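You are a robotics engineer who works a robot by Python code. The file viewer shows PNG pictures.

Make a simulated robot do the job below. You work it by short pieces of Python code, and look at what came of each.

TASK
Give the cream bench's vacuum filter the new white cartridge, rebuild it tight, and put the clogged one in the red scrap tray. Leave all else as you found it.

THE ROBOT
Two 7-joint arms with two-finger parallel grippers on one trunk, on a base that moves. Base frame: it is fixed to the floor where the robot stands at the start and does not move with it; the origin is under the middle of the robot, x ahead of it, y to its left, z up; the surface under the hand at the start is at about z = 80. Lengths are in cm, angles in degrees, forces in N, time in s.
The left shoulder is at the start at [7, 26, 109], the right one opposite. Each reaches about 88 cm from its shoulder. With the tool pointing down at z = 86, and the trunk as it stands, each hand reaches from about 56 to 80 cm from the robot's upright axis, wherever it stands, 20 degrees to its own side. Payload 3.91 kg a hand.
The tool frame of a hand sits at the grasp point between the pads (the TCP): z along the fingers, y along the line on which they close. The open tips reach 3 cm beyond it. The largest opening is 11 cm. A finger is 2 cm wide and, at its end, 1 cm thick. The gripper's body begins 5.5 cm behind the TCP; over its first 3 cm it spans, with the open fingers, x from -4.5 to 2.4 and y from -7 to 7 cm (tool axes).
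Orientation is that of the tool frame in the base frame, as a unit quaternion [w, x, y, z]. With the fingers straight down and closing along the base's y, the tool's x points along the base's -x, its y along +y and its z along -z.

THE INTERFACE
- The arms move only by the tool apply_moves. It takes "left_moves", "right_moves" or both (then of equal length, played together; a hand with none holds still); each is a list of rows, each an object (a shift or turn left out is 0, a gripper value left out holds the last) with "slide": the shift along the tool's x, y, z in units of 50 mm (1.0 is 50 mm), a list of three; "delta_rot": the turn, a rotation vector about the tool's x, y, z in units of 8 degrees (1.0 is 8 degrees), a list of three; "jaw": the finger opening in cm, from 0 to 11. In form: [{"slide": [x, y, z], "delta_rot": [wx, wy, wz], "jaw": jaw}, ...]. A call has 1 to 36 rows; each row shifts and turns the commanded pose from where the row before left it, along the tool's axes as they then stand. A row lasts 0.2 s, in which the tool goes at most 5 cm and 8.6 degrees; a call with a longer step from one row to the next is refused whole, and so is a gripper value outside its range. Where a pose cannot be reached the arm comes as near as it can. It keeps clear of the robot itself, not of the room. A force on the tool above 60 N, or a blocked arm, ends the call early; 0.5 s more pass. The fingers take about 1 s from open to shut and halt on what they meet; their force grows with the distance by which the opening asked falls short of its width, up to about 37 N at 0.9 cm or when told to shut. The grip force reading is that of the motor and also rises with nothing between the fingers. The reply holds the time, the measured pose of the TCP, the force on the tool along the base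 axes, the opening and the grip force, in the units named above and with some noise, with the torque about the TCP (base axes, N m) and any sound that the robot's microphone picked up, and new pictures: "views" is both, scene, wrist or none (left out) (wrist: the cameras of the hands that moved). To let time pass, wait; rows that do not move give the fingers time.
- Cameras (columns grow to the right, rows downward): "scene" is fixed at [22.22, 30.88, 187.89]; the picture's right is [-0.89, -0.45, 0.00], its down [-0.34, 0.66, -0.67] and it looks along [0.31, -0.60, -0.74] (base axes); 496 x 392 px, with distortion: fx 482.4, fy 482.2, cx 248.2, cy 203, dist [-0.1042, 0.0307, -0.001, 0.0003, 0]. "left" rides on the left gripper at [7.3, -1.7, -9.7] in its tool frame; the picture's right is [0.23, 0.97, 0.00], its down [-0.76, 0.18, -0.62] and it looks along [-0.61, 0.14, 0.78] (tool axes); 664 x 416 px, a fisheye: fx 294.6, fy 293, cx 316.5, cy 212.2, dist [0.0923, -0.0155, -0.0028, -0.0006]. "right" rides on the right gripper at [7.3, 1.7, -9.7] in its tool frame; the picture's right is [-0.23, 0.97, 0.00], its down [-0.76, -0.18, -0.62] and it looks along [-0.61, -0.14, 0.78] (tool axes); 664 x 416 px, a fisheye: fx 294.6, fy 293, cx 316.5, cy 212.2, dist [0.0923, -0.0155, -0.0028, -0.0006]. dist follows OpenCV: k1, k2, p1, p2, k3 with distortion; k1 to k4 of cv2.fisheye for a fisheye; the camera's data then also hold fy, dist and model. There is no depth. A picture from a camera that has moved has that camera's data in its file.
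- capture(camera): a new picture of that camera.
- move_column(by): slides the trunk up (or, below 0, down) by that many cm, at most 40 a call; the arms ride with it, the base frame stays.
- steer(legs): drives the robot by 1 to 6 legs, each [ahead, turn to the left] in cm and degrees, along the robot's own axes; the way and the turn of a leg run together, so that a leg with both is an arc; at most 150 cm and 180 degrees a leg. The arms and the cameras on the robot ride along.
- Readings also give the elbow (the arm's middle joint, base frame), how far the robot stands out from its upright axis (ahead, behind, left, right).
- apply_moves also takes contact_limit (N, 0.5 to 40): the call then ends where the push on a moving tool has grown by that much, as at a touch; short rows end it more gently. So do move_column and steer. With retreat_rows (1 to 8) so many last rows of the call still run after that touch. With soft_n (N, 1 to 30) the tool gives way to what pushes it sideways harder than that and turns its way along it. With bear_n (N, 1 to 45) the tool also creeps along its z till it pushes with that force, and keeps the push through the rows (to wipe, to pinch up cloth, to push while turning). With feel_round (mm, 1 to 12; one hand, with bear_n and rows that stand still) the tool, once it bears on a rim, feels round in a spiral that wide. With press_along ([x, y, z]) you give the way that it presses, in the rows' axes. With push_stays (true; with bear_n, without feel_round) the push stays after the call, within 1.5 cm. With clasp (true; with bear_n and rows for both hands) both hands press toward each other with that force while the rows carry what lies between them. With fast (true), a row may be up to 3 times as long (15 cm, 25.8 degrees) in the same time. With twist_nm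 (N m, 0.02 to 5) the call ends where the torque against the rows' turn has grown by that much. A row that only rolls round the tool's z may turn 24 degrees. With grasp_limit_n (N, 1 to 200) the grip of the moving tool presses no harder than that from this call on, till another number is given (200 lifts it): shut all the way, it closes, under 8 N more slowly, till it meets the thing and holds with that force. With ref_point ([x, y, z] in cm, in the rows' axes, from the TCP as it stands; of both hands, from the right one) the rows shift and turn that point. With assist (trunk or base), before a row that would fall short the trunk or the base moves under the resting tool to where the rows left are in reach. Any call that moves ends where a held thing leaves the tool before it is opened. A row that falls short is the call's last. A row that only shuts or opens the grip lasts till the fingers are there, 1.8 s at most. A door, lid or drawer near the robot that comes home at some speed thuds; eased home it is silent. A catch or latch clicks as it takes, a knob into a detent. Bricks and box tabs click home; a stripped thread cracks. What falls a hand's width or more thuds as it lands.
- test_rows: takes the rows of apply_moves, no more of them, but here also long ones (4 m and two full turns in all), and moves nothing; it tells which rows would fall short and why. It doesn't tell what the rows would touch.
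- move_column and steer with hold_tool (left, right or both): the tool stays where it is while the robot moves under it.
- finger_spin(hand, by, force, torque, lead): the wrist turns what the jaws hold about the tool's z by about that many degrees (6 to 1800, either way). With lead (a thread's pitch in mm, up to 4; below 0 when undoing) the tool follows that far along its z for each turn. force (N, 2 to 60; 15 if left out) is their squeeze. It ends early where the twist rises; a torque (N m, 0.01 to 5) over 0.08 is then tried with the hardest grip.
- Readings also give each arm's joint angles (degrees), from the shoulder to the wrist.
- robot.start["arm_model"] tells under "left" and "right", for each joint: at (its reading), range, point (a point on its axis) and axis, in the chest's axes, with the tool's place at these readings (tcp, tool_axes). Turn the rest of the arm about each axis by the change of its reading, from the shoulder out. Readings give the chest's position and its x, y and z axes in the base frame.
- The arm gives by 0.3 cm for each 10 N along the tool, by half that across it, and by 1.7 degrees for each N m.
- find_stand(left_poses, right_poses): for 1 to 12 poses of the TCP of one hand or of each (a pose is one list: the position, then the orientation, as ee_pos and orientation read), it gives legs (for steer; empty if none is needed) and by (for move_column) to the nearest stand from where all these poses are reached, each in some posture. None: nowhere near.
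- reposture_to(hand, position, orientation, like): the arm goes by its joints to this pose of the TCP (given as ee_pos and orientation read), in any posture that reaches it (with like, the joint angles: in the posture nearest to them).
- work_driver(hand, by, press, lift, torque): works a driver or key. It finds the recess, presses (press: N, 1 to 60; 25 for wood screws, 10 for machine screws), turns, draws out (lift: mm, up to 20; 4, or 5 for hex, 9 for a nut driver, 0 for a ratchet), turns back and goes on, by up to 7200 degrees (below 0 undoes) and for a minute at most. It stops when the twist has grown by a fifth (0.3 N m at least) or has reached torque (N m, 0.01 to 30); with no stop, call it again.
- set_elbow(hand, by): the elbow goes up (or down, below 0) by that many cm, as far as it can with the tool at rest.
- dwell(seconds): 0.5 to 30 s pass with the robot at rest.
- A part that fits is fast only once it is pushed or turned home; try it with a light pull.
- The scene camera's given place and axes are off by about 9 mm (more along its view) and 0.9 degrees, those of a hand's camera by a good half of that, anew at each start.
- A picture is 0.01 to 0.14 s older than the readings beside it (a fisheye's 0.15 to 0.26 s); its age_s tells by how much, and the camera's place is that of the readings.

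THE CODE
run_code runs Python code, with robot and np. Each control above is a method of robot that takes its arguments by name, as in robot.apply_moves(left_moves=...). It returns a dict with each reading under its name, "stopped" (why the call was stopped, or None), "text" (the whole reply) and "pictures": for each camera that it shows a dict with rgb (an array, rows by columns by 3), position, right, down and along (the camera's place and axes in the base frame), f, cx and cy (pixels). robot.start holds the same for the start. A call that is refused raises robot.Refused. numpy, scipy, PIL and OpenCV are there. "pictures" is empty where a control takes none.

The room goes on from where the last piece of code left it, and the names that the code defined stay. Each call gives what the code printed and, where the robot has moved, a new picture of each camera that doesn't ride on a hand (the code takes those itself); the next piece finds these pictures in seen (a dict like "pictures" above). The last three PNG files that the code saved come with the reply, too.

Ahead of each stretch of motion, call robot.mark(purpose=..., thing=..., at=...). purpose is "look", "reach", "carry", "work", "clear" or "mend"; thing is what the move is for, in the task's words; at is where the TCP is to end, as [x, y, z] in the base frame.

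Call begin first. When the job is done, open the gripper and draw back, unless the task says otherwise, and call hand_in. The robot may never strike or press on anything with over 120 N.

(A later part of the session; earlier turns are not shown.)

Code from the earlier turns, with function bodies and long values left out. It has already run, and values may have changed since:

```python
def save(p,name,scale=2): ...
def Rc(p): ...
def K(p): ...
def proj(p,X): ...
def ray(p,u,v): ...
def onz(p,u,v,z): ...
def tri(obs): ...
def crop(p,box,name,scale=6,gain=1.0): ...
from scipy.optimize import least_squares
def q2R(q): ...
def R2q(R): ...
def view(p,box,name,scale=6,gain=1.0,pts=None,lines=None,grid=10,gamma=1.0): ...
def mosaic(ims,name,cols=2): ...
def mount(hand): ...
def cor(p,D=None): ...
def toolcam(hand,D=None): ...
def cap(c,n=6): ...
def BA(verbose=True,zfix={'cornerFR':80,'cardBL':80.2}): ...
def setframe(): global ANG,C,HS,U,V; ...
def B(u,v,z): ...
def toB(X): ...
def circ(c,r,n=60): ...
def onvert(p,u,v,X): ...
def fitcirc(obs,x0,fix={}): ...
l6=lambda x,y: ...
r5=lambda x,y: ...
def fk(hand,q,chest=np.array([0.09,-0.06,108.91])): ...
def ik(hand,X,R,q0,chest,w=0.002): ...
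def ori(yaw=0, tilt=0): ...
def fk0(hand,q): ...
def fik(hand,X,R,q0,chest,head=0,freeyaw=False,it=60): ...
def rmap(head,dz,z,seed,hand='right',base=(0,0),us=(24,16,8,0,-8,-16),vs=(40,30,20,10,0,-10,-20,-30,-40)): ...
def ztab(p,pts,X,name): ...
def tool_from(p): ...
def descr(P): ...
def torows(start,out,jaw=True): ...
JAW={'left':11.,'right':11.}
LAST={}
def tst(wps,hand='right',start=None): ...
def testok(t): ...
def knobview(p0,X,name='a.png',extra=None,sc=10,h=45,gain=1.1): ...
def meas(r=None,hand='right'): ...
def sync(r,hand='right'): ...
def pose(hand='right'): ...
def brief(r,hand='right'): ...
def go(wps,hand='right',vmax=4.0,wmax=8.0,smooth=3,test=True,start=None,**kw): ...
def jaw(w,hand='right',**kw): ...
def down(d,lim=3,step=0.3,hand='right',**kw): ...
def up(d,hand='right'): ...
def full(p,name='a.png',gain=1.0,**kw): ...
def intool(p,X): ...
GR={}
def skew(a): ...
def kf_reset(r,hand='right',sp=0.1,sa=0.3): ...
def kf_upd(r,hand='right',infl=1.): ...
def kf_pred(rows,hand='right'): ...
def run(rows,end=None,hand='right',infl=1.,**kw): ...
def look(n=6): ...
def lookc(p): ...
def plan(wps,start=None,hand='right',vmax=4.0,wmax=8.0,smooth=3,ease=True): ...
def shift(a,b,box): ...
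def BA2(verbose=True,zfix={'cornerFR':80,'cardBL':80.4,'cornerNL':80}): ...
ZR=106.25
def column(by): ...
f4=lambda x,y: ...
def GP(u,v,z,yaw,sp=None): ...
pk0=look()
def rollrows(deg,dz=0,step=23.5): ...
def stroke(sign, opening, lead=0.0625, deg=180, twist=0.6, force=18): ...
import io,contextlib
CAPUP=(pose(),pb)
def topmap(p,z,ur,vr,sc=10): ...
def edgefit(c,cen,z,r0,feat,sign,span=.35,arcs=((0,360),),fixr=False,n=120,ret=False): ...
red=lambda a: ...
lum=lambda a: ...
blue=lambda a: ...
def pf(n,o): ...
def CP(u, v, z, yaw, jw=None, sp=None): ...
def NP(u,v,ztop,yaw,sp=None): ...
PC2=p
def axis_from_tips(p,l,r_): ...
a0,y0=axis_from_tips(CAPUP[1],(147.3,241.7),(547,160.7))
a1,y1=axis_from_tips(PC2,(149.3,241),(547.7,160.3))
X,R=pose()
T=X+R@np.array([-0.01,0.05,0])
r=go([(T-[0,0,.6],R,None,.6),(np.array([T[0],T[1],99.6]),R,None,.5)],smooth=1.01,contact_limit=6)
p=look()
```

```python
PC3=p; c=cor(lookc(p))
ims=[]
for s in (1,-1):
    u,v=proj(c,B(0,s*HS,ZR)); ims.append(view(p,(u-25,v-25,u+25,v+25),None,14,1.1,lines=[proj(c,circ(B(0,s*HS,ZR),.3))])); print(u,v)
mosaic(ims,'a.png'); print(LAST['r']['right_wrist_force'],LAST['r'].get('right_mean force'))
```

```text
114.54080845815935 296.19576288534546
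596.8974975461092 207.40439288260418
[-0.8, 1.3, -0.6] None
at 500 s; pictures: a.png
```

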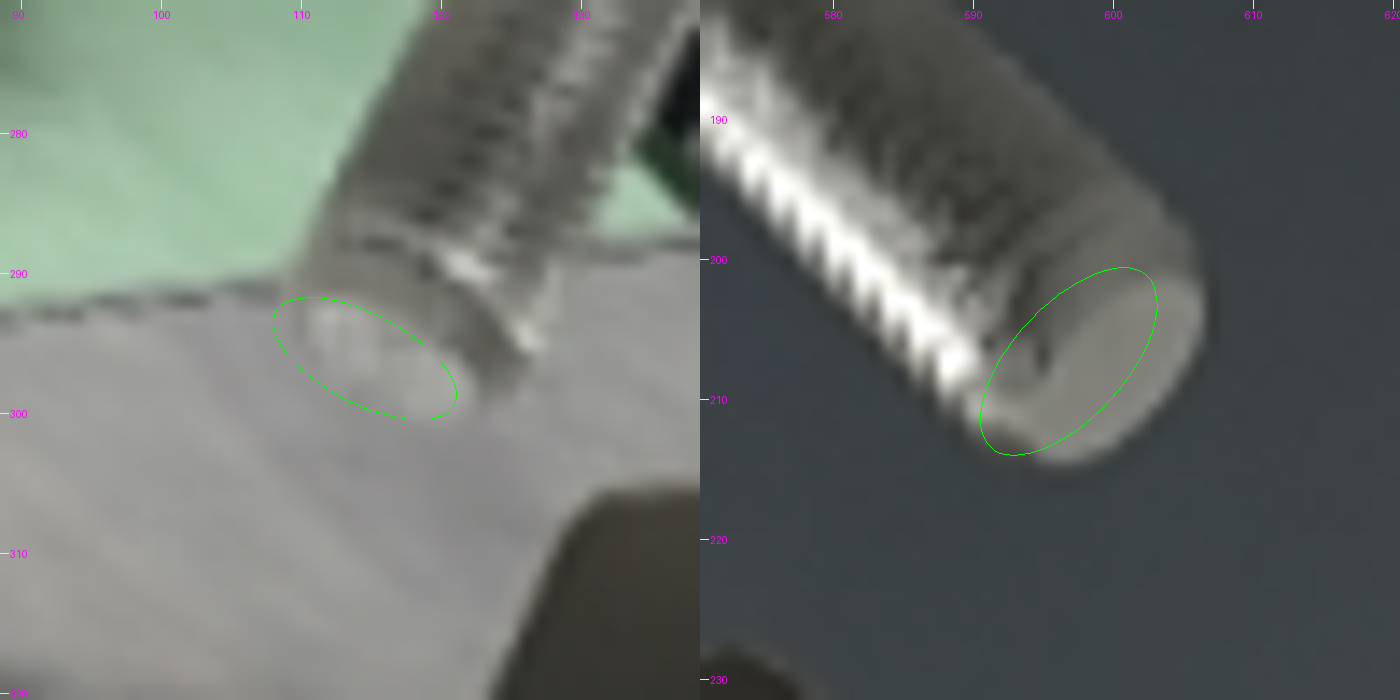

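```python
a1,y1=axis_from_tips(PC3,(115.7,296.7),(600.2,208)); X,R=pose(); print(R.T@(a1-X),y1)
T=X+(-0.06*U+0.04*V)
rows=torows((X,R),[(T-[0,0,.1],R,0)]+[(T-[0,0,.1+.25*k],R,0) for k in range(1,14)],False)
r=run(rows,contact_limit=10,soft_n=2)
p=look(); mosaic([view(q,(230,40,440,250),None,4,1.0) for q in (GR['cap'][1],p)],'a.png')
```

```text
[ 0.02 -0.03 -3.18] -0.12313116758091369
t 502.8 B[ -0.06  -0.16 100.11] yaw 180.0 zaxis [-0. -0.] | cap [ -0.12  -0.2  100.16] ee [ -0.01  -0.12 100.06] 
    F [ 0.13 -0.06  6.1 ] M [-0.03  0.03  0.  ] grip 2.32 28.4 q [ -1. 132.   8. 130. -64.  34.  -4.] chest 106.96
    innov [ 0.01 -0.04  0.33] [ 0.05 -0.03 -0.06]
at 503 s; pictures: scene, a.png
```

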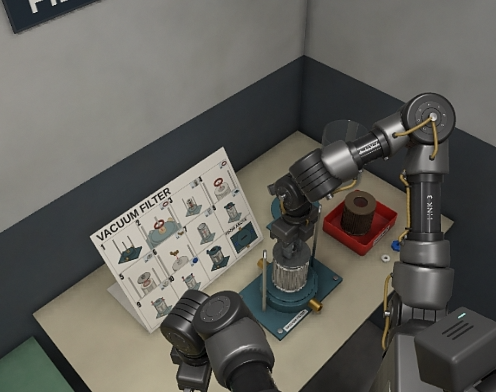

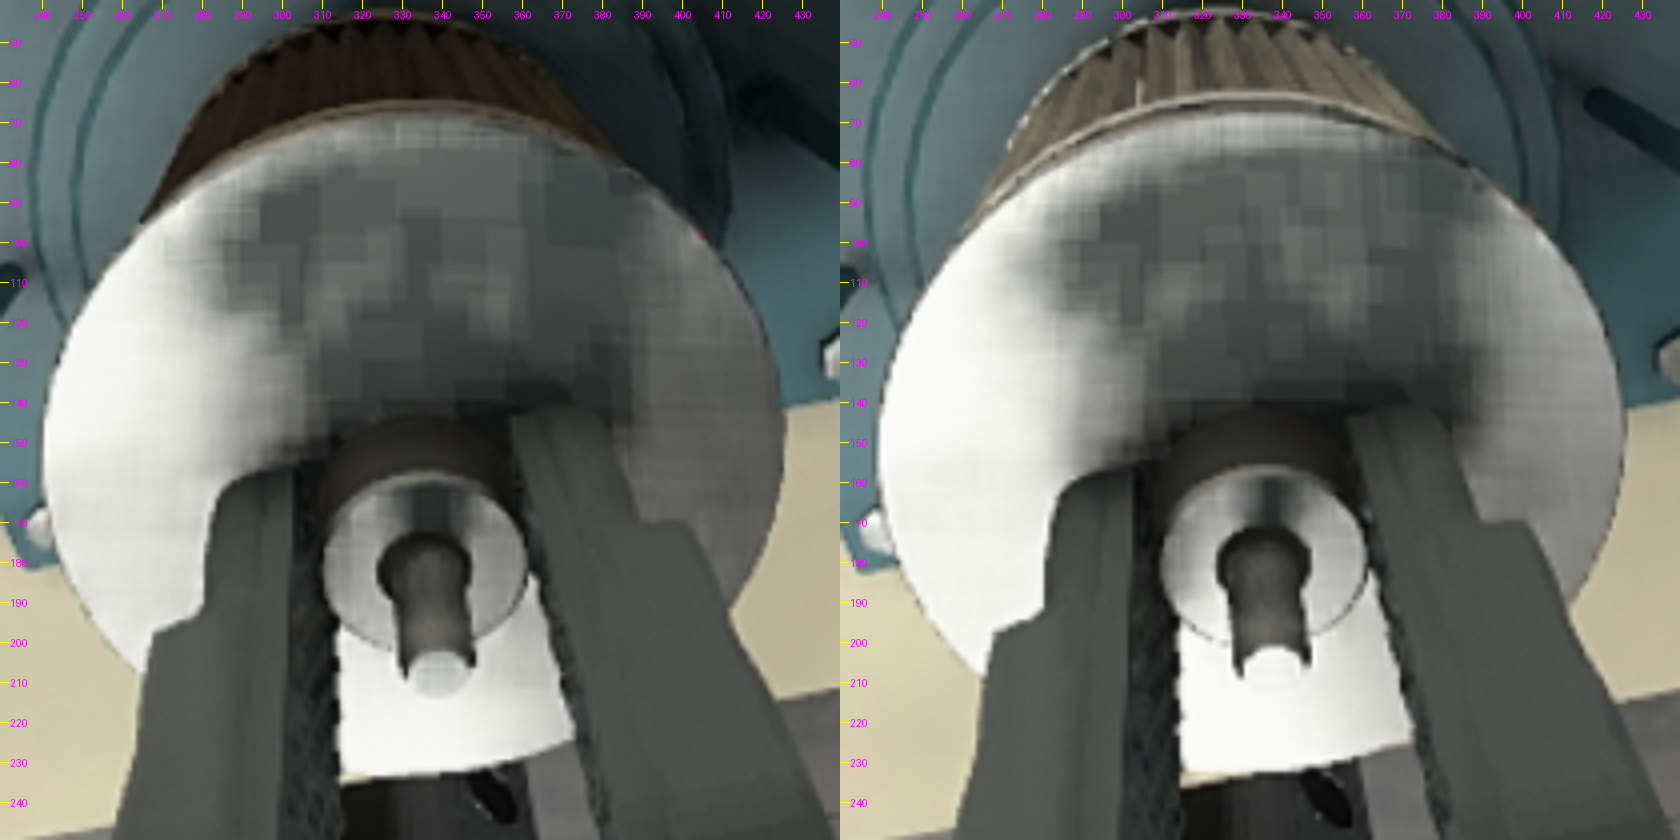

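```python
robot.mark(purpose='clear',thing='cap of the cartridge',at=up(5).tolist())
r=run([{'jaw':3.8,'slide':[0,0,-.25/5]},{'jaw':3.8}]); JAW['right']=3.8; kf_reset(r,sa=.15)
pa=look()
robot.mark(purpose='reach',thing='wing nut of the vacuum filter',at=B(11.9,-15,84.65).tolist())
X,R=pose()
r=go([(up(4.8),R,None,2.0),(B(4,-.8,106),ori(180),5),(B(10.5,-7,104),ori(180),5.8),(B(11.9,-15,95),ori(180),6),(B(11.9,-15,91),ori(180),6),(B(11.9,-15,87.5),ori(180),6,1.5)],vmax=3.5)
p=look(); PW1=p; c=cor(lookc(p))
mosaic([view(pa,(230,40,440,250),None,4,1.0),view(p,(270,90,400,190),None,7,1.3,lines=[proj(c,circ(B(11.9,-15,81.4),.85))])],'a.png')
```

```text
t 503.6 B[ -0.01  -0.16 100.24] yaw 180.0 zaxis [-0. -0.] | cap [  0.05  -0.1  100.11] ee [  0.03  -0.21 100.13] 
    F [-0.32  0.63  0.5 ] M [ 0.02 -0.03  0.02] grip 3.84 0.1 q [ -1. 132.   8. 130. -64.  34.  -4.] chest 106.95
    innov [ 0.1   0.01 -0.24] [ 0.06 -0.04 -0.14]
t 507.1 B[ 11.83 -15.06  87.56] yaw 180.0 zaxis [ 0. -0.] | cap [ 11.76 -15.05  87.51] ee [ 11.81 -15.1   87.66] 
    F [-0.32  0.31 -0.4 ] M [-0.03  0.01 -0.02] grip 5.93 0.1 q [ -9. 118. -15. 101. -60.  22. -40.] chest 106.95
    innov [-0.12 -0.08  0.09] [-0.25 -0.03  0.06]
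at 507 s; pictures: scene, a.png
```

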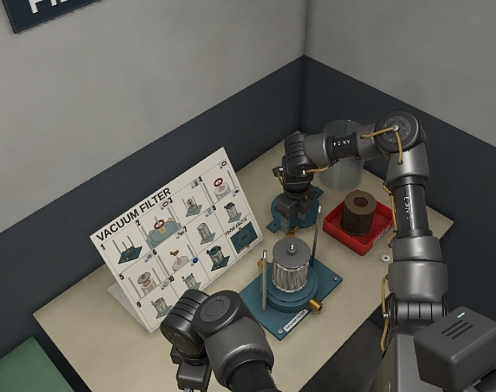

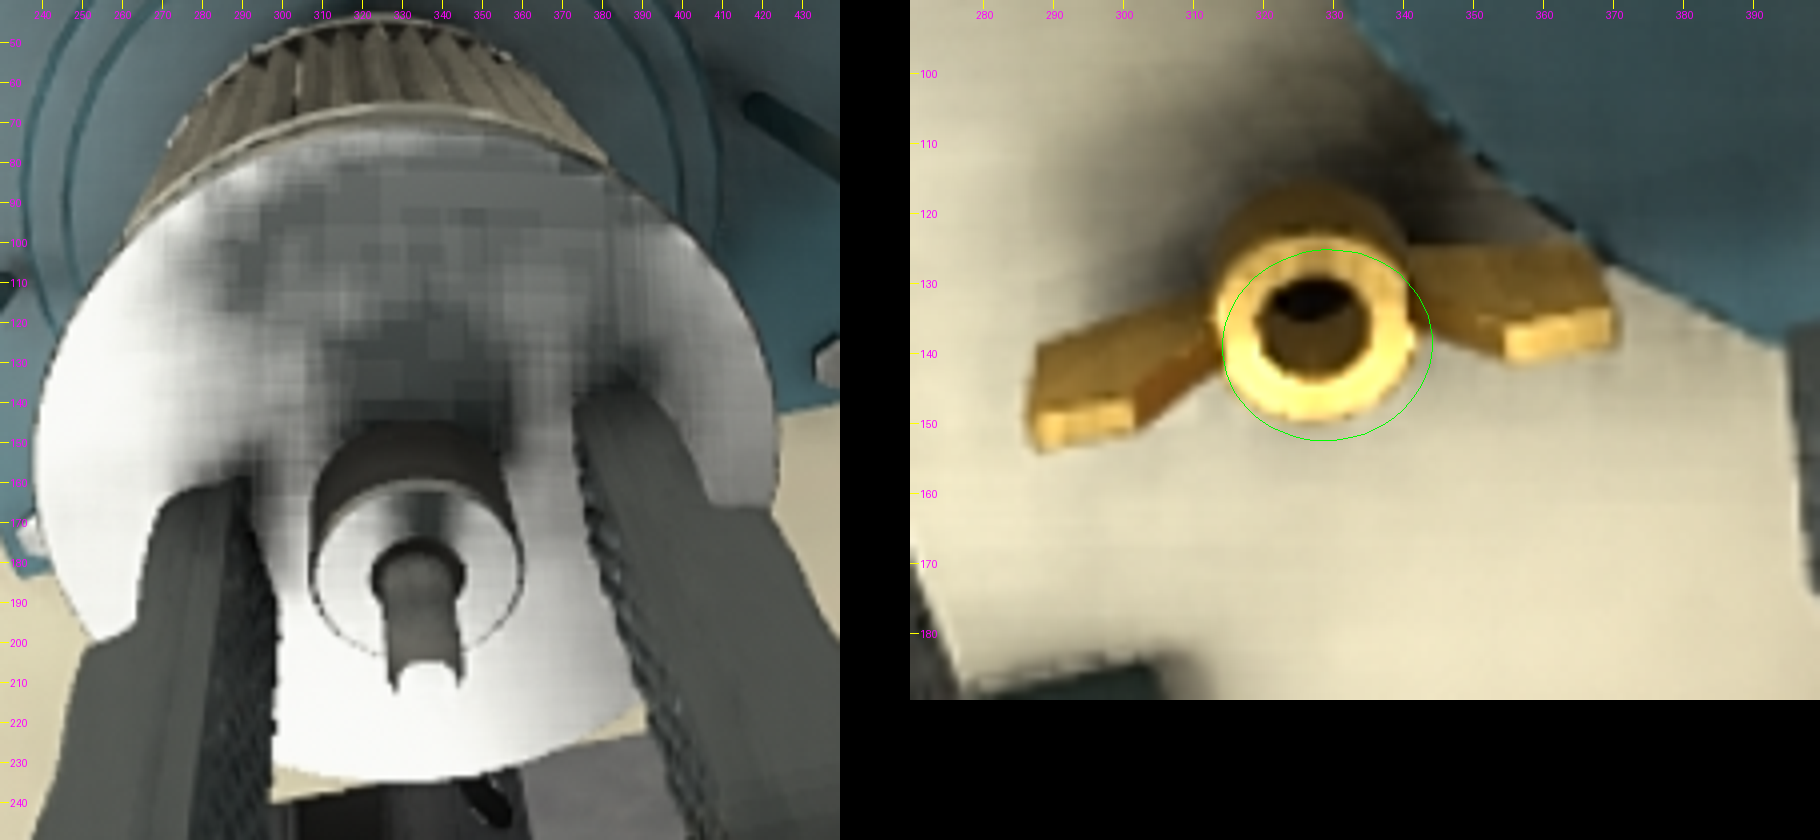

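```python
c=cor(lookc(PW1)); a=onz(c,327.2,136.3,81.35); w1=onz(c,287.5,151.5,82.35); w2=onz(c,369.8,136,82.35); d=toB(w1)-toB(w2); wy=np.degrees(np.arctan2(-d[0],d[1])); print(toB(a),toB((w1+w2)/2),np.linalg.norm(d),wy)
T=(a+(w1+w2)/2)/2; T[2]=84.6
r=go([(T+[0,0,1.2],ori(180+wy),5.7,1.2),(T,ori(180+wy),5.6,.5)],contact_limit=3,smooth=2)
pa=look()
r=jaw(0,grasp_limit_n=25,infl=2); pb=look()
mosaic([view(q,(250,100,430,230),None,5,1.3) for q in (pa,pb)],'a.png')
```

```text
[ 12.08 -14.93  81.35] [ 12.09 -14.94  82.35] 4.5134043444175225 -2.051137654421389
t 508.9 B[ 12.1  -14.91  84.57] yaw 178.0 zaxis [ 0. -0.] | cap [ 12.09 -14.84  84.57] ee [ 12.15 -14.89  84.47] 
    F [0.63 0.95 0.2 ] M [ 0.01 -0.01  0.  ] grip 5.61 0.1 q [-14. 116. -14. 100. -58.  20. -38.] chest 106.95
    innov [ 0.04  0.07 -0.08] [-0.21  0.02  0.2 ]
t 510.0 B[ 12.1  -14.9   84.56] yaw 178.0 zaxis [ 0. -0.] | cap [ 12.08 -14.8   84.56] ee [ 12.12 -14.86  84.47] 
    F [-0.32  0.02  0.66] M [-0.02 -0.01  0.02] grip 4.69 22.4 q [-14. 116. -14. 100. -58.  20. -38.] chest 106.95
    innov [-0.01  0.08 -0.05] [-0.21  0.03  0.15]
at 510 s; pictures: scene, a.png
```

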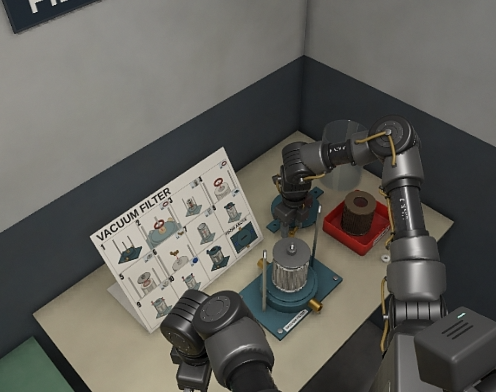

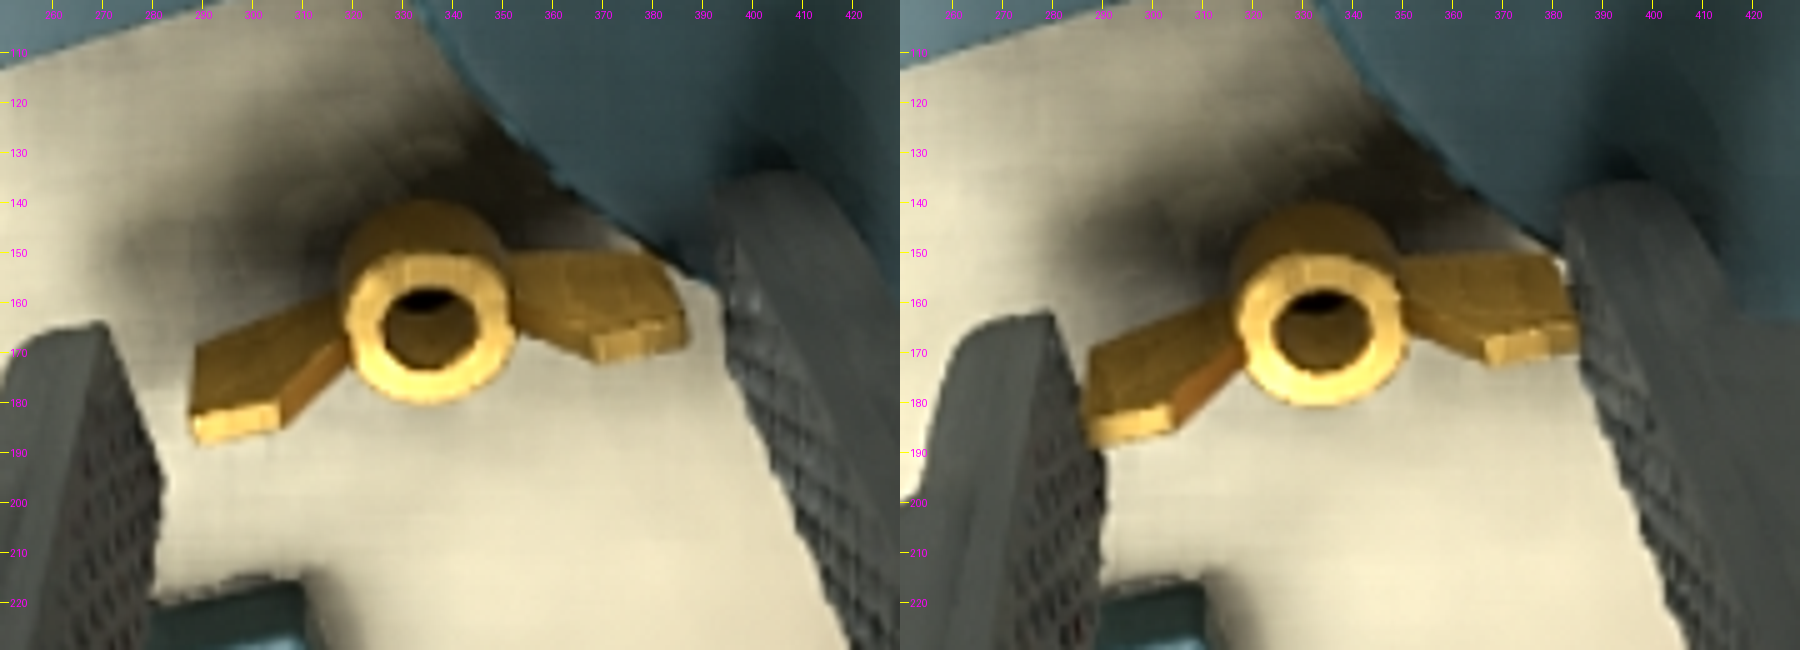

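```python
robot.mark(purpose='carry',thing='wing nut of the vacuum filter',at=B(0,-.1,103.3).tolist())
X,R=pose()
r=go([(up(5),R,None,1.8),(B(12,-14,101),ori(185)),(B(10,-7,108),ori(235)),(B(3,-1,110),ori(295)),(B(0,-.1,109.8),ori(330)),(B(0,-.1,108.2),ori(330),None,1.0)],vmax=3.5)
p=look(); PW2=p; c=cor(lookc(p))
view(p,(270,95,400,205),'a.png',9,1.1,lines=[proj(c,circ(B(0,-.1,100.15),.3))])
```

```text
t 515.9 B[ -0.    -0.11 108.18] yaw -30.0 zaxis [0. 0.] | cap [  0.05  -0.08 108.17] ee [  0.01  -0.16 108.13] 
    F [-0.44  0.38  0.  ] M [-0.03 -0.02  0.01] grip 4.69 21.9 q [   4.  139.   10.  122.  -69.   47. -162.] chest 106.95
    innov [ 0.03 -0.02 -0.05] [-0.05 -0.28  0.16]
at 516 s; pictures: scene, a.png
```

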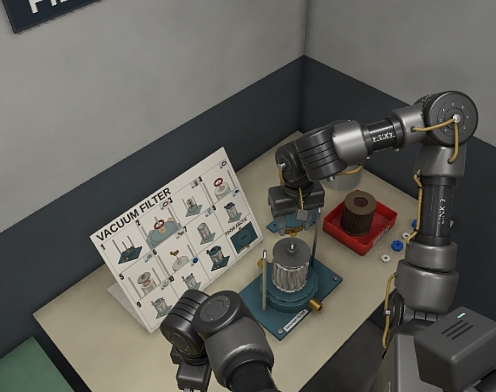

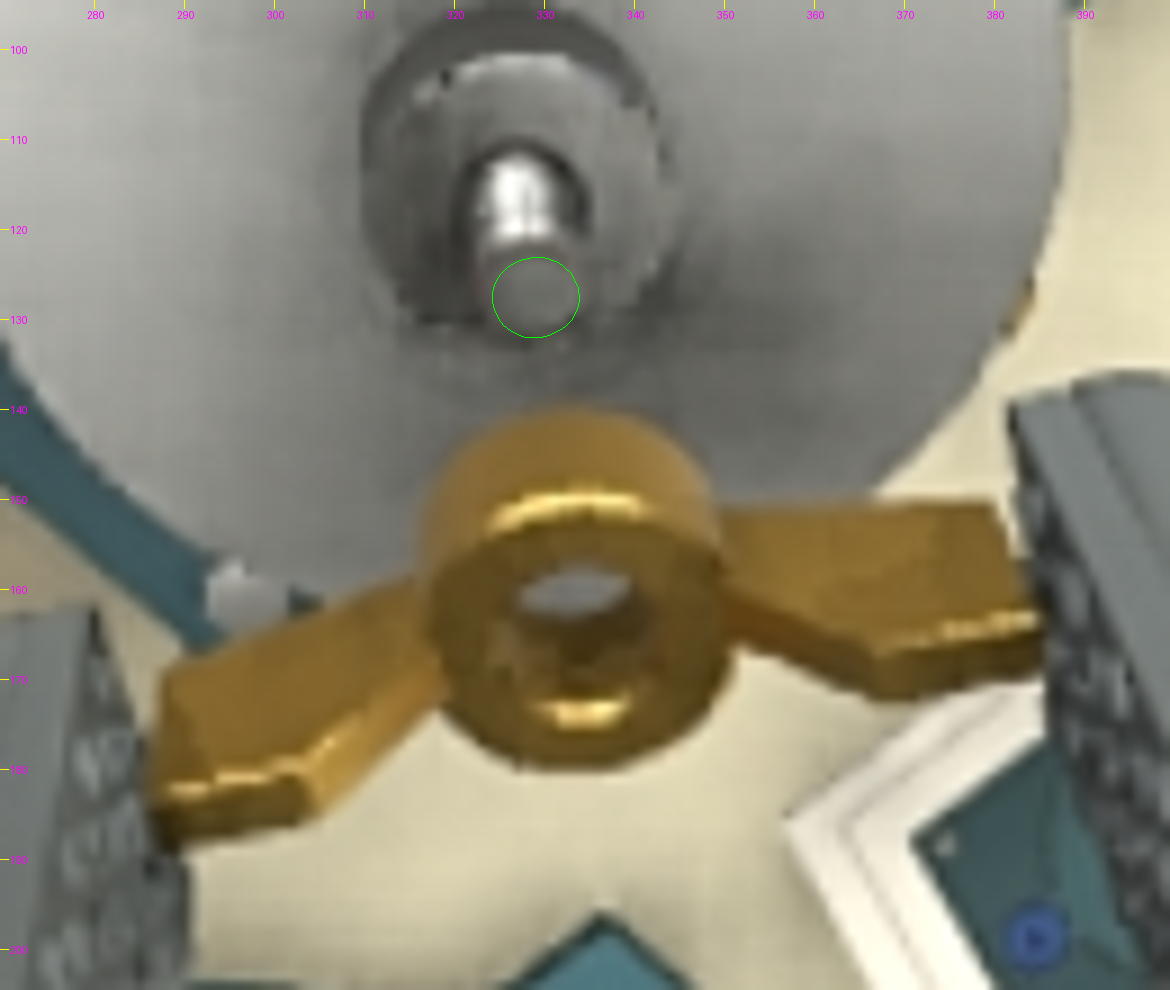

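```python
c=cor(lookc(PW2)); X,R=pose()
tip=onz(c,328.3,127.3,100.15); boss=onz(c,326.9,116,98.3); hub=onz(c,333.7,165.3,X[2]-3.25)
print(toB(tip),toB(boss),toB(hub),R.T@(hub-X))
d=(tip+boss)/2-hub; d[2]=0; T=X+d
r=go([(T-[0,0,1.5],R,None,1.0),(np.array([T[0],T[1],105.2]),R,None,1.0)],smooth=2)
r=down(2.3,4,0.2)
p=look(); view(p,(270,110,400,210),'a.png',9,1.1)
```

```text
[ -0.05  -0.12 100.15] [-0.11 -0.07 98.3 ] [  0.02  -0.13 104.93] [-0.03 -0.01  3.25]
t 517.1 B[ -0.08  -0.08 105.2 ] yaw -30.0 zaxis [0. 0.] | cap [ -0.03  -0.   105.21] ee [  0.01  -0.17 105.18] 
    F [0.06 0.13 0.4 ] M [-0.03  0.01  0.  ] grip 4.69 21.5 q [   3.  136.   10.  126.  -67.   42. -158.] chest 106.95
    innov [ 0.09 -0.02 -0.  ] [ 0.04 -0.24  0.08]
t 519.6 B[ -0.07  -0.09 103.58] yaw -30.0 zaxis [0. 0.] | cap [ -0.09  -0.11 103.63] ee [ -0.03  -0.11 103.54] 
    F [-1.17  0.03  0.3 ] M [0.02 0.02 0.02] grip 4.69 21.7 q [   2.  134.    9.  127.  -66.   40. -156.] chest 106.95
   >> stopped in row 10 (right hand): the force on the tool changed by as much as was asked; the commanded pose now lies on the row's line, as far along as the tool got ["stopped in row 10 (right hand): the force on the tool changed by as much as was asked; the commanded pose now lies on the row's line, as far along as the tool got"]
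    innov [ 0.02 -0.04  0.3 ] [-0.02 -0.22  0.13]
at 520 s; pictures: scene, a.png
```

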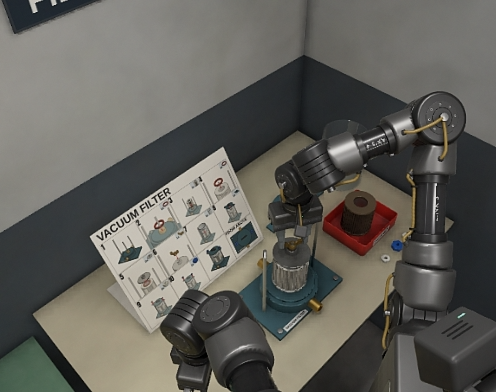

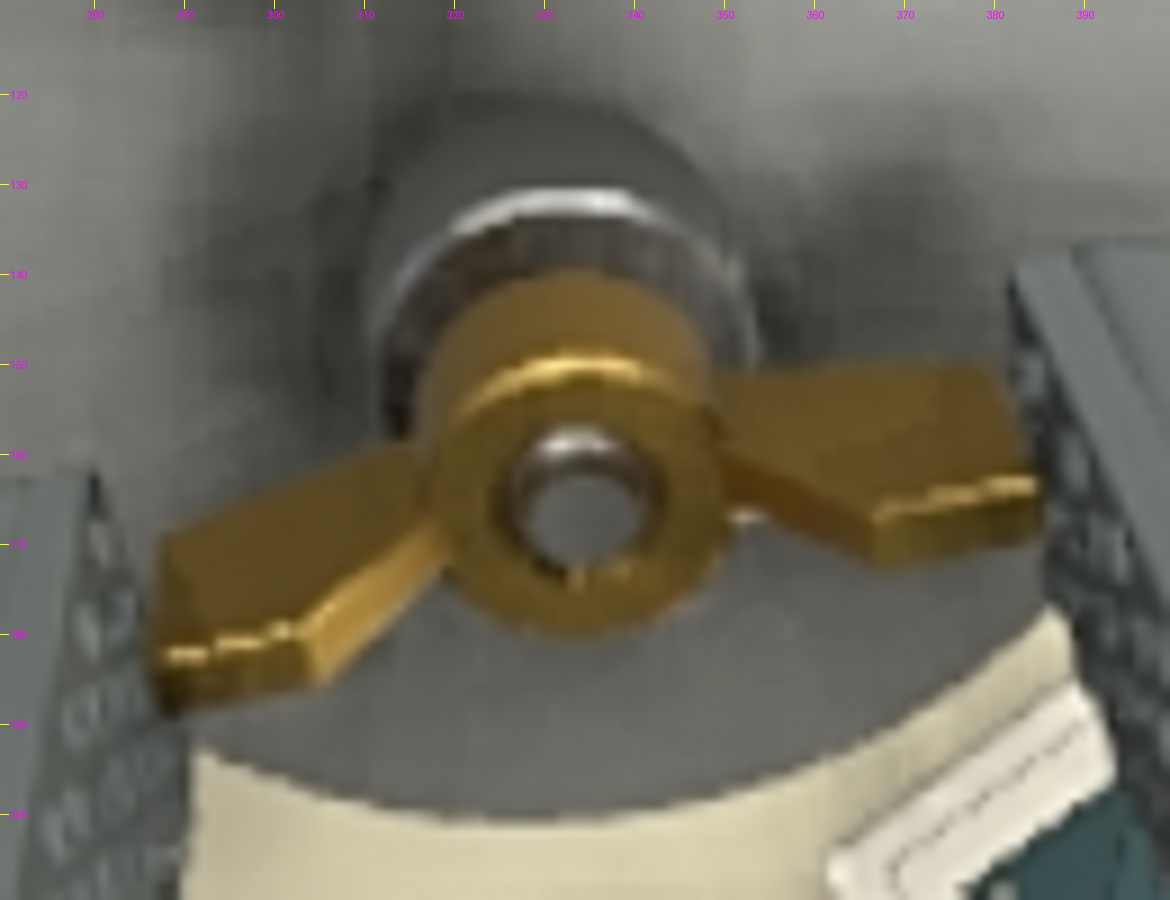

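```python
robot.mark(purpose='work',thing='wing nut of the vacuum filter',at=B(0,-.1,101.7).tolist())
r=run([{'slide':[0,0,.2/5]}]+rollrows(300),twist_nm=0.3,infl=3)
p=look(); view(p,(270,110,400,210),'a.png',9,1.1); TURN=300
```

```text
t 522.8 B[ -0.07  -0.09 103.39] yaw 30.0 zaxis [0. 0.] | cap [ -0.    -0.06 103.33] ee [ -0.05  -0.17 103.54] 
    F [-0.44 -1.2   4.4 ] M [-0.11 -0.12 -0.01] grip 4.69 21.9 q [  1. 133.  11. 127. -69.  39. 143.] chest 106.97
    innov [ 0.05 -0.02  0.05] [-0.11  0.08  0.06]
at 523 s; pictures: scene, a.png
```

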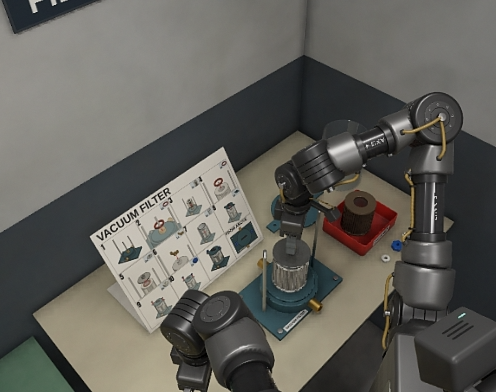

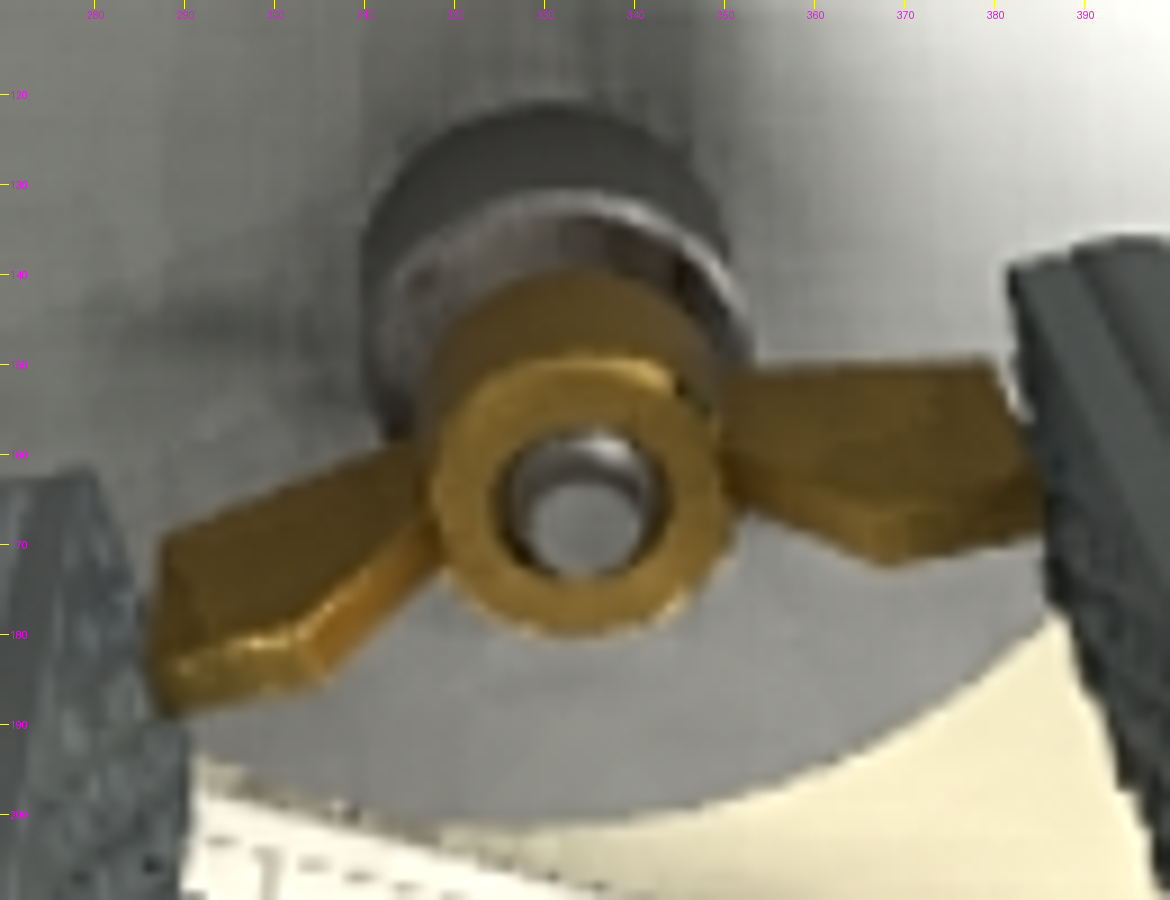

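```python
def stroke2(opening,dz,deg=180,twist=0.25,force=22):
    n=int(np.ceil(dz/0.6)) if dz>0 else 1
    rows=[{'jaw':opening}]+[{'slide':[0,0,dz/n/5]}]*n+rollrows(-180)+[{'jaw':0}]
    r=run(rows,grasp_limit_n=force,infl=3)
    if r['stopped']: return r
    return run(rollrows(deg),twist_nm=twist,infl=3)
def quiet(f,*a,**k):
    with contextlib.redirect_stdout(io.StringIO()): r=f(*a,**k)
    print(r['clock'],descr(pose()),'F',r['right_wrist_force'],'Mz',r['right_moment'][2],r['right_grip_width'],r['right_gripper_force'],'j7',r['right_joint angles'][6],r['stopped'],[l for l in r['text'].split('\n') if 'sound' in l.lower() or 'heard' in l.lower()])
    return r
ims=[]
for k in range(4):
    r=quiet(stroke2,5.7,1.2 if k==0 else 0.0625); TURN+=180
    ims.append(view(look(),(270,115,410,225),None,6,1.1))
    if r['stopped'] or abs(r['right_grip_width']-4.72)>.15: break
mosaic(ims,'a.png'); print(TURN)
```

```text
529.0 B[ -0.06  -0.09 102.17] yaw 30.0 zaxis [0. 0.] F [5.9, -1.3, -0.4] Mz 0.02 4.69 20.3 j7 145.0 None []
535.7 B[ -0.05  -0.1  102.1 ] yaw 30.0 zaxis [0. 0.] F [4.3, -3.3, 0.0] Mz 0.09 4.69 20.4 j7 145.0 None []
542.2 B[ -0.03  -0.1  102.05] yaw 30.0 zaxis [0. 0.] F [5.1, -4.4, 0.9] Mz 0.07 4.69 20.0 j7 145.0 None []
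549.1 B[ -0.02  -0.1  101.97] yaw 30.0 zaxis [0. 0.] F [1.0, -2.9, 1.6] Mz 0.03 4.7 19.1 j7 144.9 None []
1020
at 549 s; pictures: scene, a.png
```

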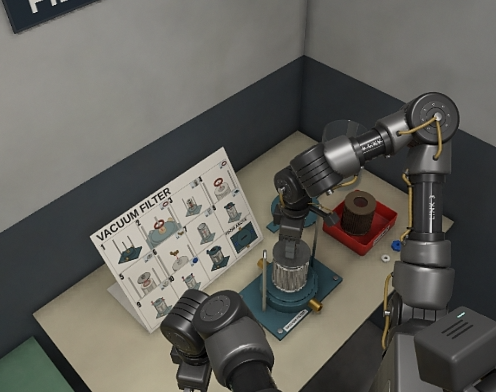

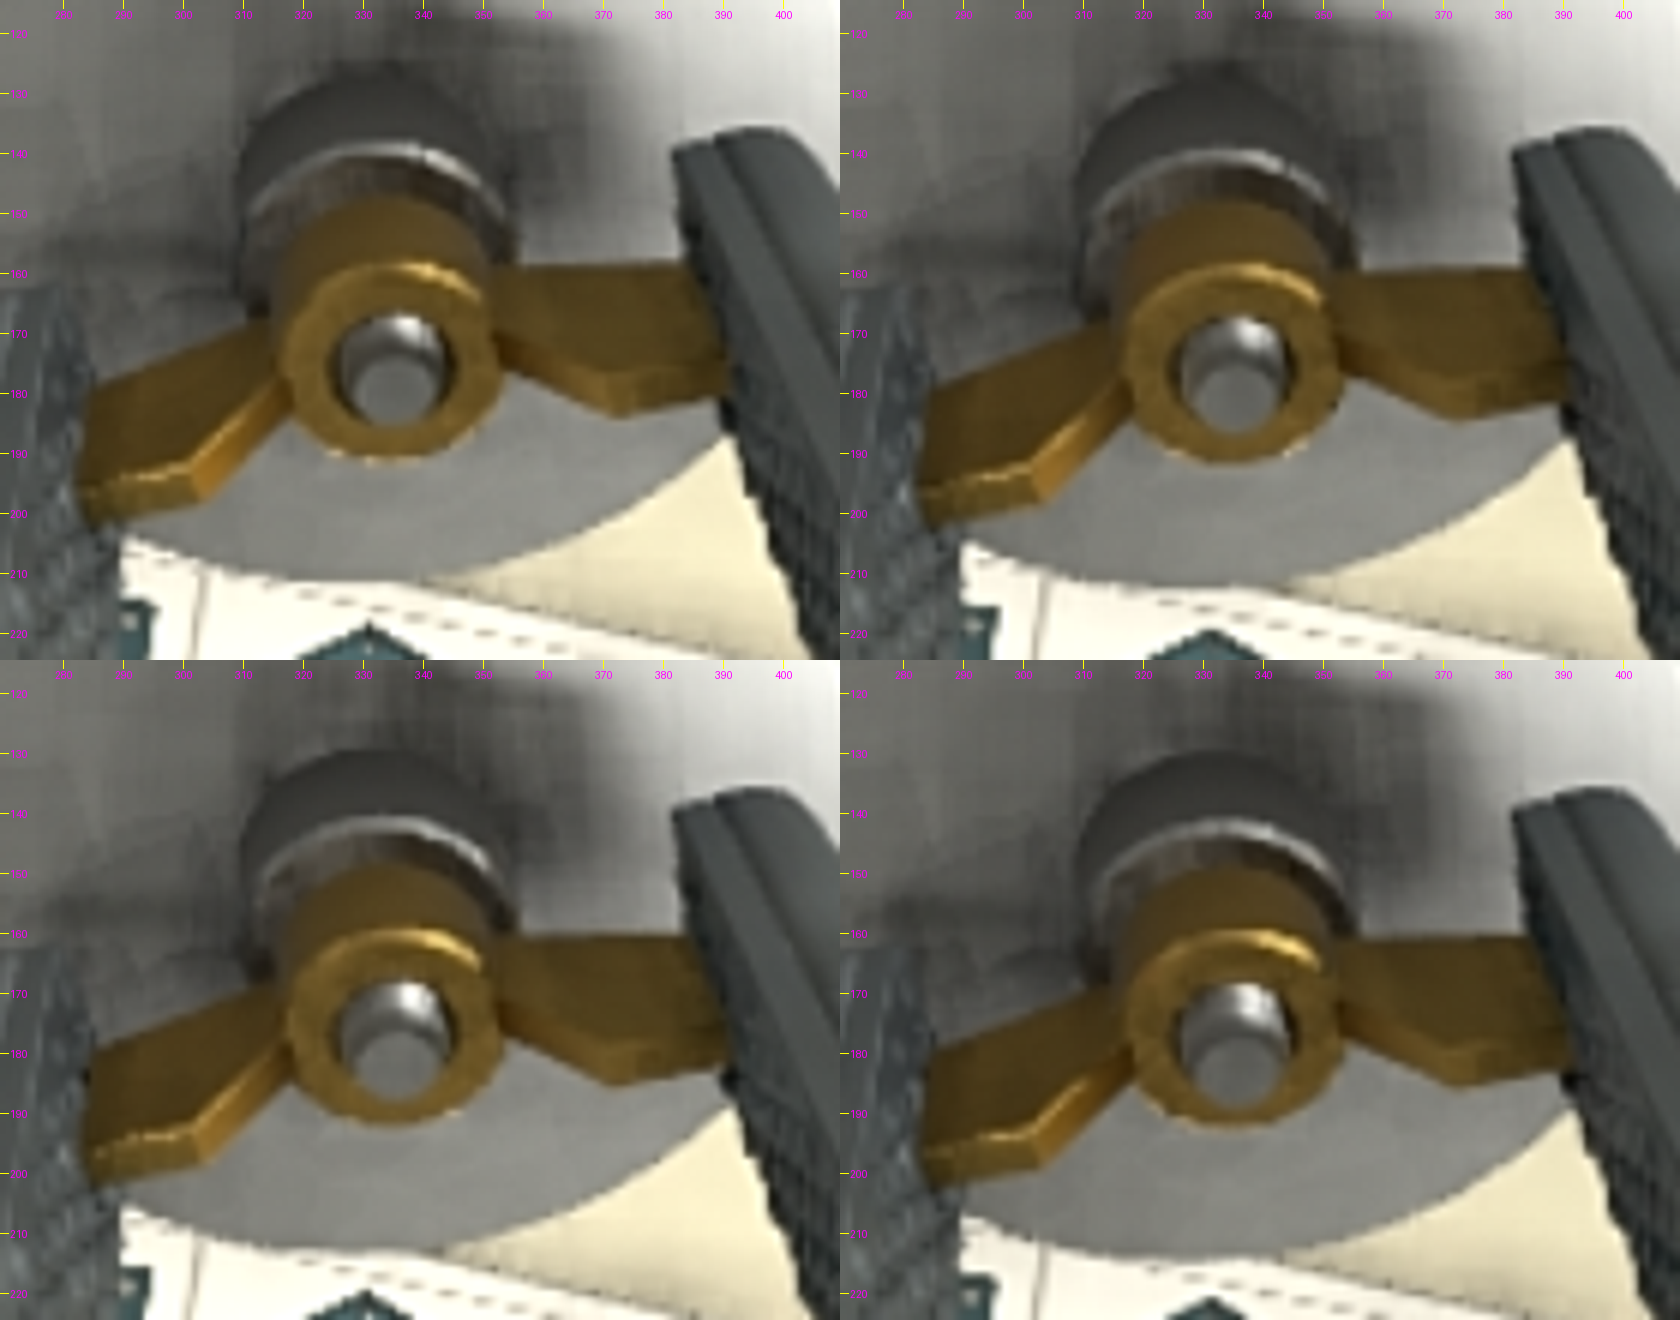

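```python
def stroke3(opening,dz,rowsturn,twist=0.25,force=22,dxy=np.zeros(3)):
    R=pose()[1]; s=R.T@dxy+[0,0,dz]
    rows=[{'jaw':opening},{'slide':(s/5).tolist()}]+rollrows(-180)+[{'jaw':0}]
    r=run(rows,grasp_limit_n=force,infl=3)
    if r['stopped']: return r
    return run(rowsturn,twist_nm=twist,infl=3)
ims=[]
r=quiet(stroke3,5.7,.0625,rollrows(180),dxy=np.array([.05,-.05,0])); TURN+=180
ims.append(view(look(),(270,115,410,225),None,6,1.1))
if not r['stopped']:
    r=quiet(stroke3,5.7,.0625,rollrows(120)+rollrows(60,step=10)); TURN+=180
    ims.append(view(look(),(270,115,410,225),None,6,1.1))
if not r['stopped']:
    r=quiet(stroke3,5.7,.0625,rollrows(180,step=5),force=200,twist=.3)
    ims.append(view(look(),(270,115,410,225),None,6,1.1))
mosaic(ims,'a.png'); print(TURN); print(r['text'])
```

```text
554.8 B[  0.05  -0.14 101.9 ] yaw 30.0 zaxis [0. 0.] F [2.2, -1.5, 0.7] Mz 0.03 4.7 20.5 j7 145.1 None []
561.2 B[  0.05  -0.15 101.84] yaw 30.0 zaxis [0. 0.] F [3.5, -0.5, 0.1] Mz 0.02 4.7 20.7 j7 145.2 None []
569.8 B[  0.05  -0.15 101.76] yaw 129.9 zaxis [-0.  0.] F [-0.7, 1.3, 0.4] Mz -0.25 4.67 37.0 j7 45.0 stopped in row 17 (right hand): the torque grew by the amount asked; the commanded pose is now the measured one []
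1380
clock: 569.8
left_ee_pos: [45.58, 4.61, 107.28]
left_orientation: [0.001, -0.137, 0.991, 0.001]
left_wrist_force: [-0.4, 0.2, -0.1]
left_moment: [-0.01, 0.0, 0.02]
left_grip_width: 11.02
left_gripper_force: 0.1
left_joint angles: [147.7, -14.8, -123.9, 83.7, -40.1, 59.9, -160.8]
left_elbow: [22.87, 20.84, 136.38]
right_ee_pos: [44.58, -34.81, 101.81]
right_orientation: [0.0, 0.825, -0.565, -0.001]
right_wrist_force: [-0.7, 1.3, 0.4]
right_moment: [0.15, -0.38, -0.25]
right_grip_width: 4.67
right_gripper_force: 37.0
right_joint angles: [0.1, 133.5, 7.9, 128.6, -64.0, 37.0, 45.0]
right_elbow: [24.0, -48.35, 133.18]
right joints allow a turn about the tool's z of: [120.0, -210.0]
trunk travel left (down, up): [-57.9, 36.1]
robot x, y, heading: [0.03, -0.57, 15.4]
stands out: [50.1, 28.4, 33.0, 61.5]
chest position: [0.03, 0.05, 106.88]
chest axes: [[0.9629, 0.2699, -0.0001], [-0.2699, 0.9629, 0.0], [0.0001, 0.0, 1.0]]
stopped in row 17 (right hand): the torque grew by the amount asked; the commanded pose is now the measured one
at 570 s; pictures: scene, a.png
```

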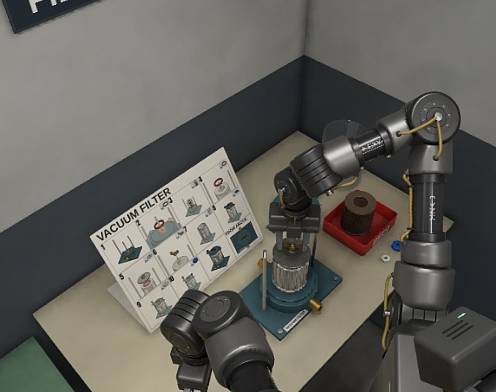

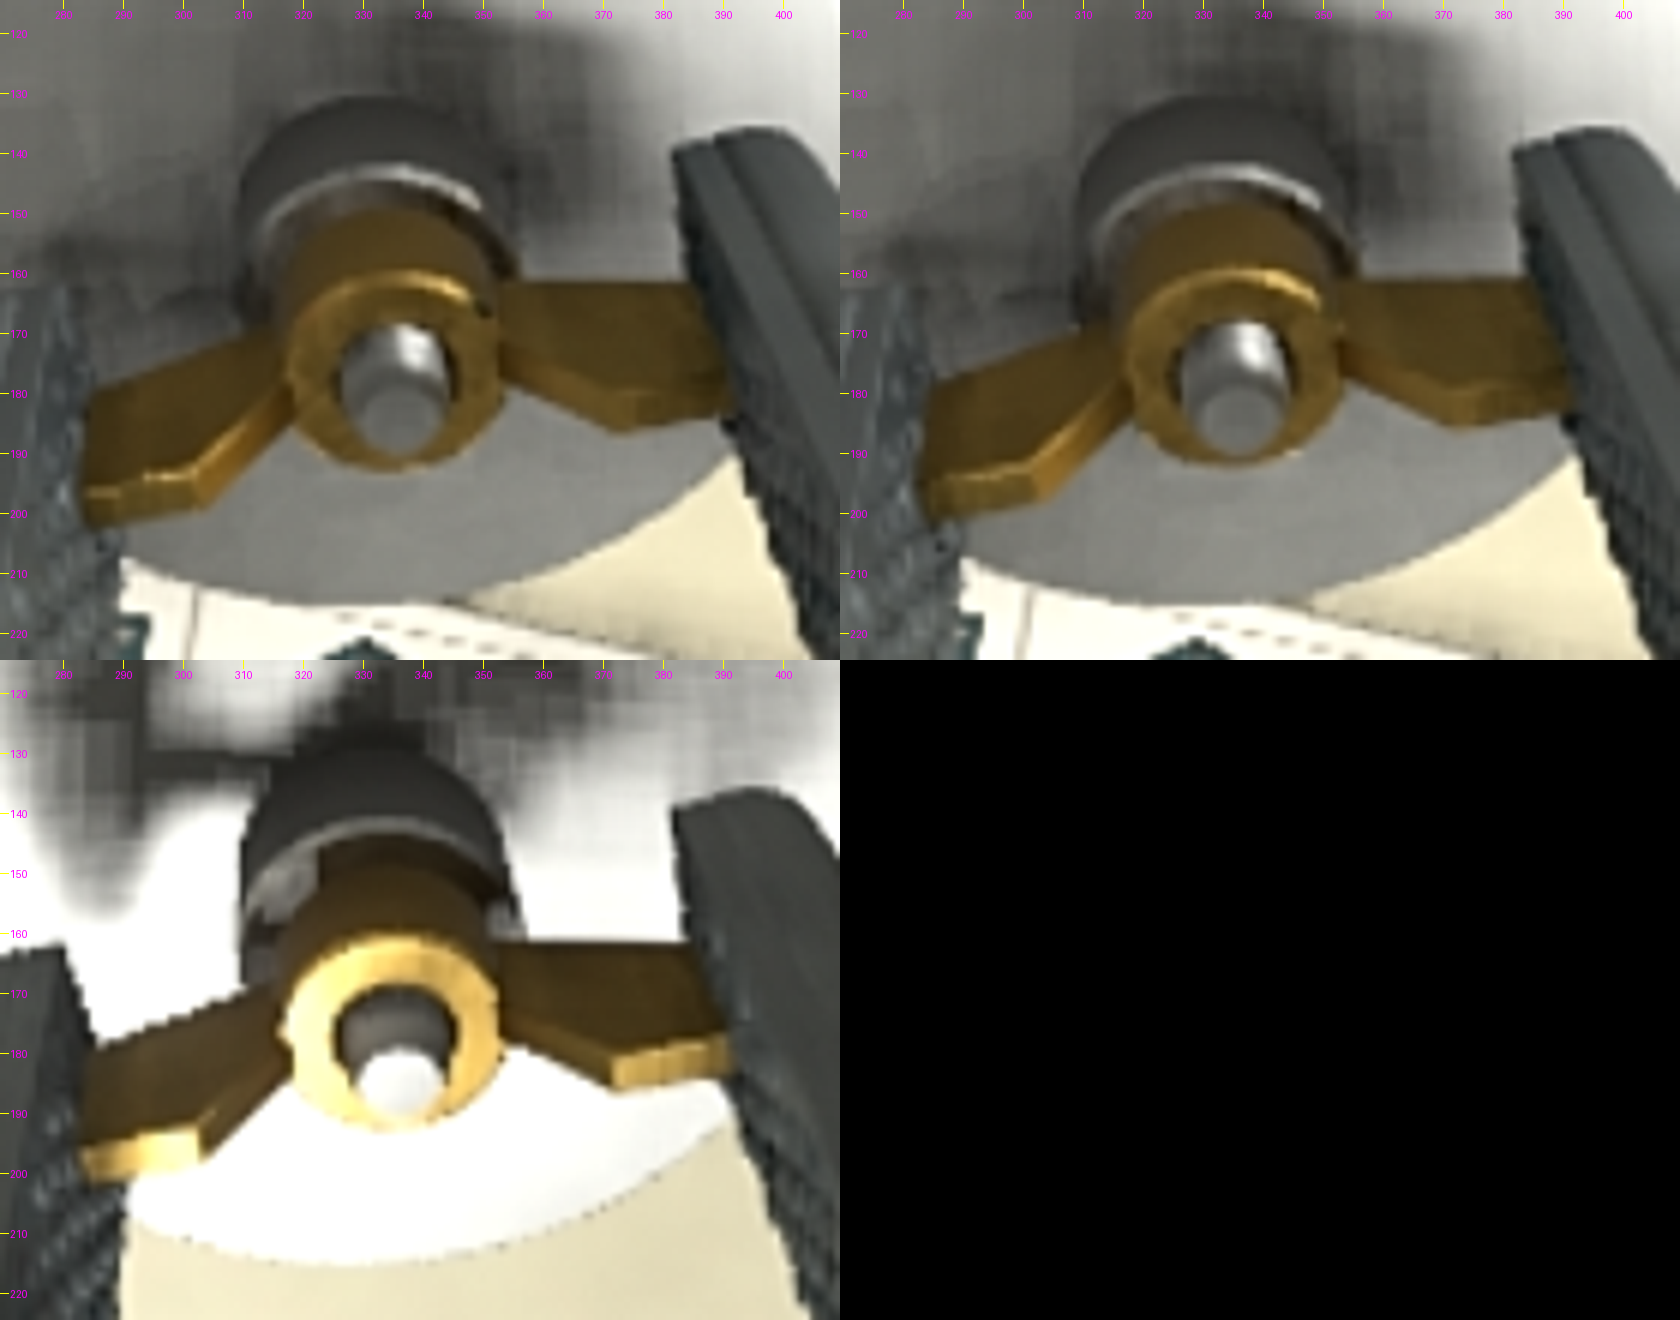

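```python
kf_reset(r,sa=.2)
def yawof(r):
    R=q2R(r['right_orientation']); return np.degrees(np.arctan2(-R[:,1]@U,R[:,1]@V))
def snug(maxsteps=12,step=1.5,goal=0.6):
    for k in range(maxsteps):
        with contextlib.redirect_stdout(io.StringIO()): r=run([{'delta_rot':[0,0,step/8]}],infl=5)
        print(k,'yaw %.1f'%yawof(r),'Mz',r['right_moment'][2],'w',r['right_grip_width'],r['stopped'],[l for l in r['text'].split('\n') if 'sound' in l.lower() or 'heard' in l.lower() or 'crack' in l.lower()])
        if r['right_moment'][2]>goal or r['stopped']: break
    return r
pa=look()
r=snug(6,1.5,0.55)
pb=look(); mosaic([view(q,(270,115,410,225),None,6,0.95) for q in (pk0,pa,pb)],'a.png')
```

```text
0 yaw 129.7 Mz 0.28 w 4.67 None []
1 yaw 128.1 Mz 0.38 w 4.67 None []
2 yaw 126.7 Mz 0.34 w 4.67 None []
3 yaw 125.3 Mz 0.35 w 4.67 None []
4 yaw 124.0 Mz 0.4 w 4.67 None []
5 yaw 122.2 Mz 0.45 w 4.67 None []
at 572 s; pictures: scene, a.png
```

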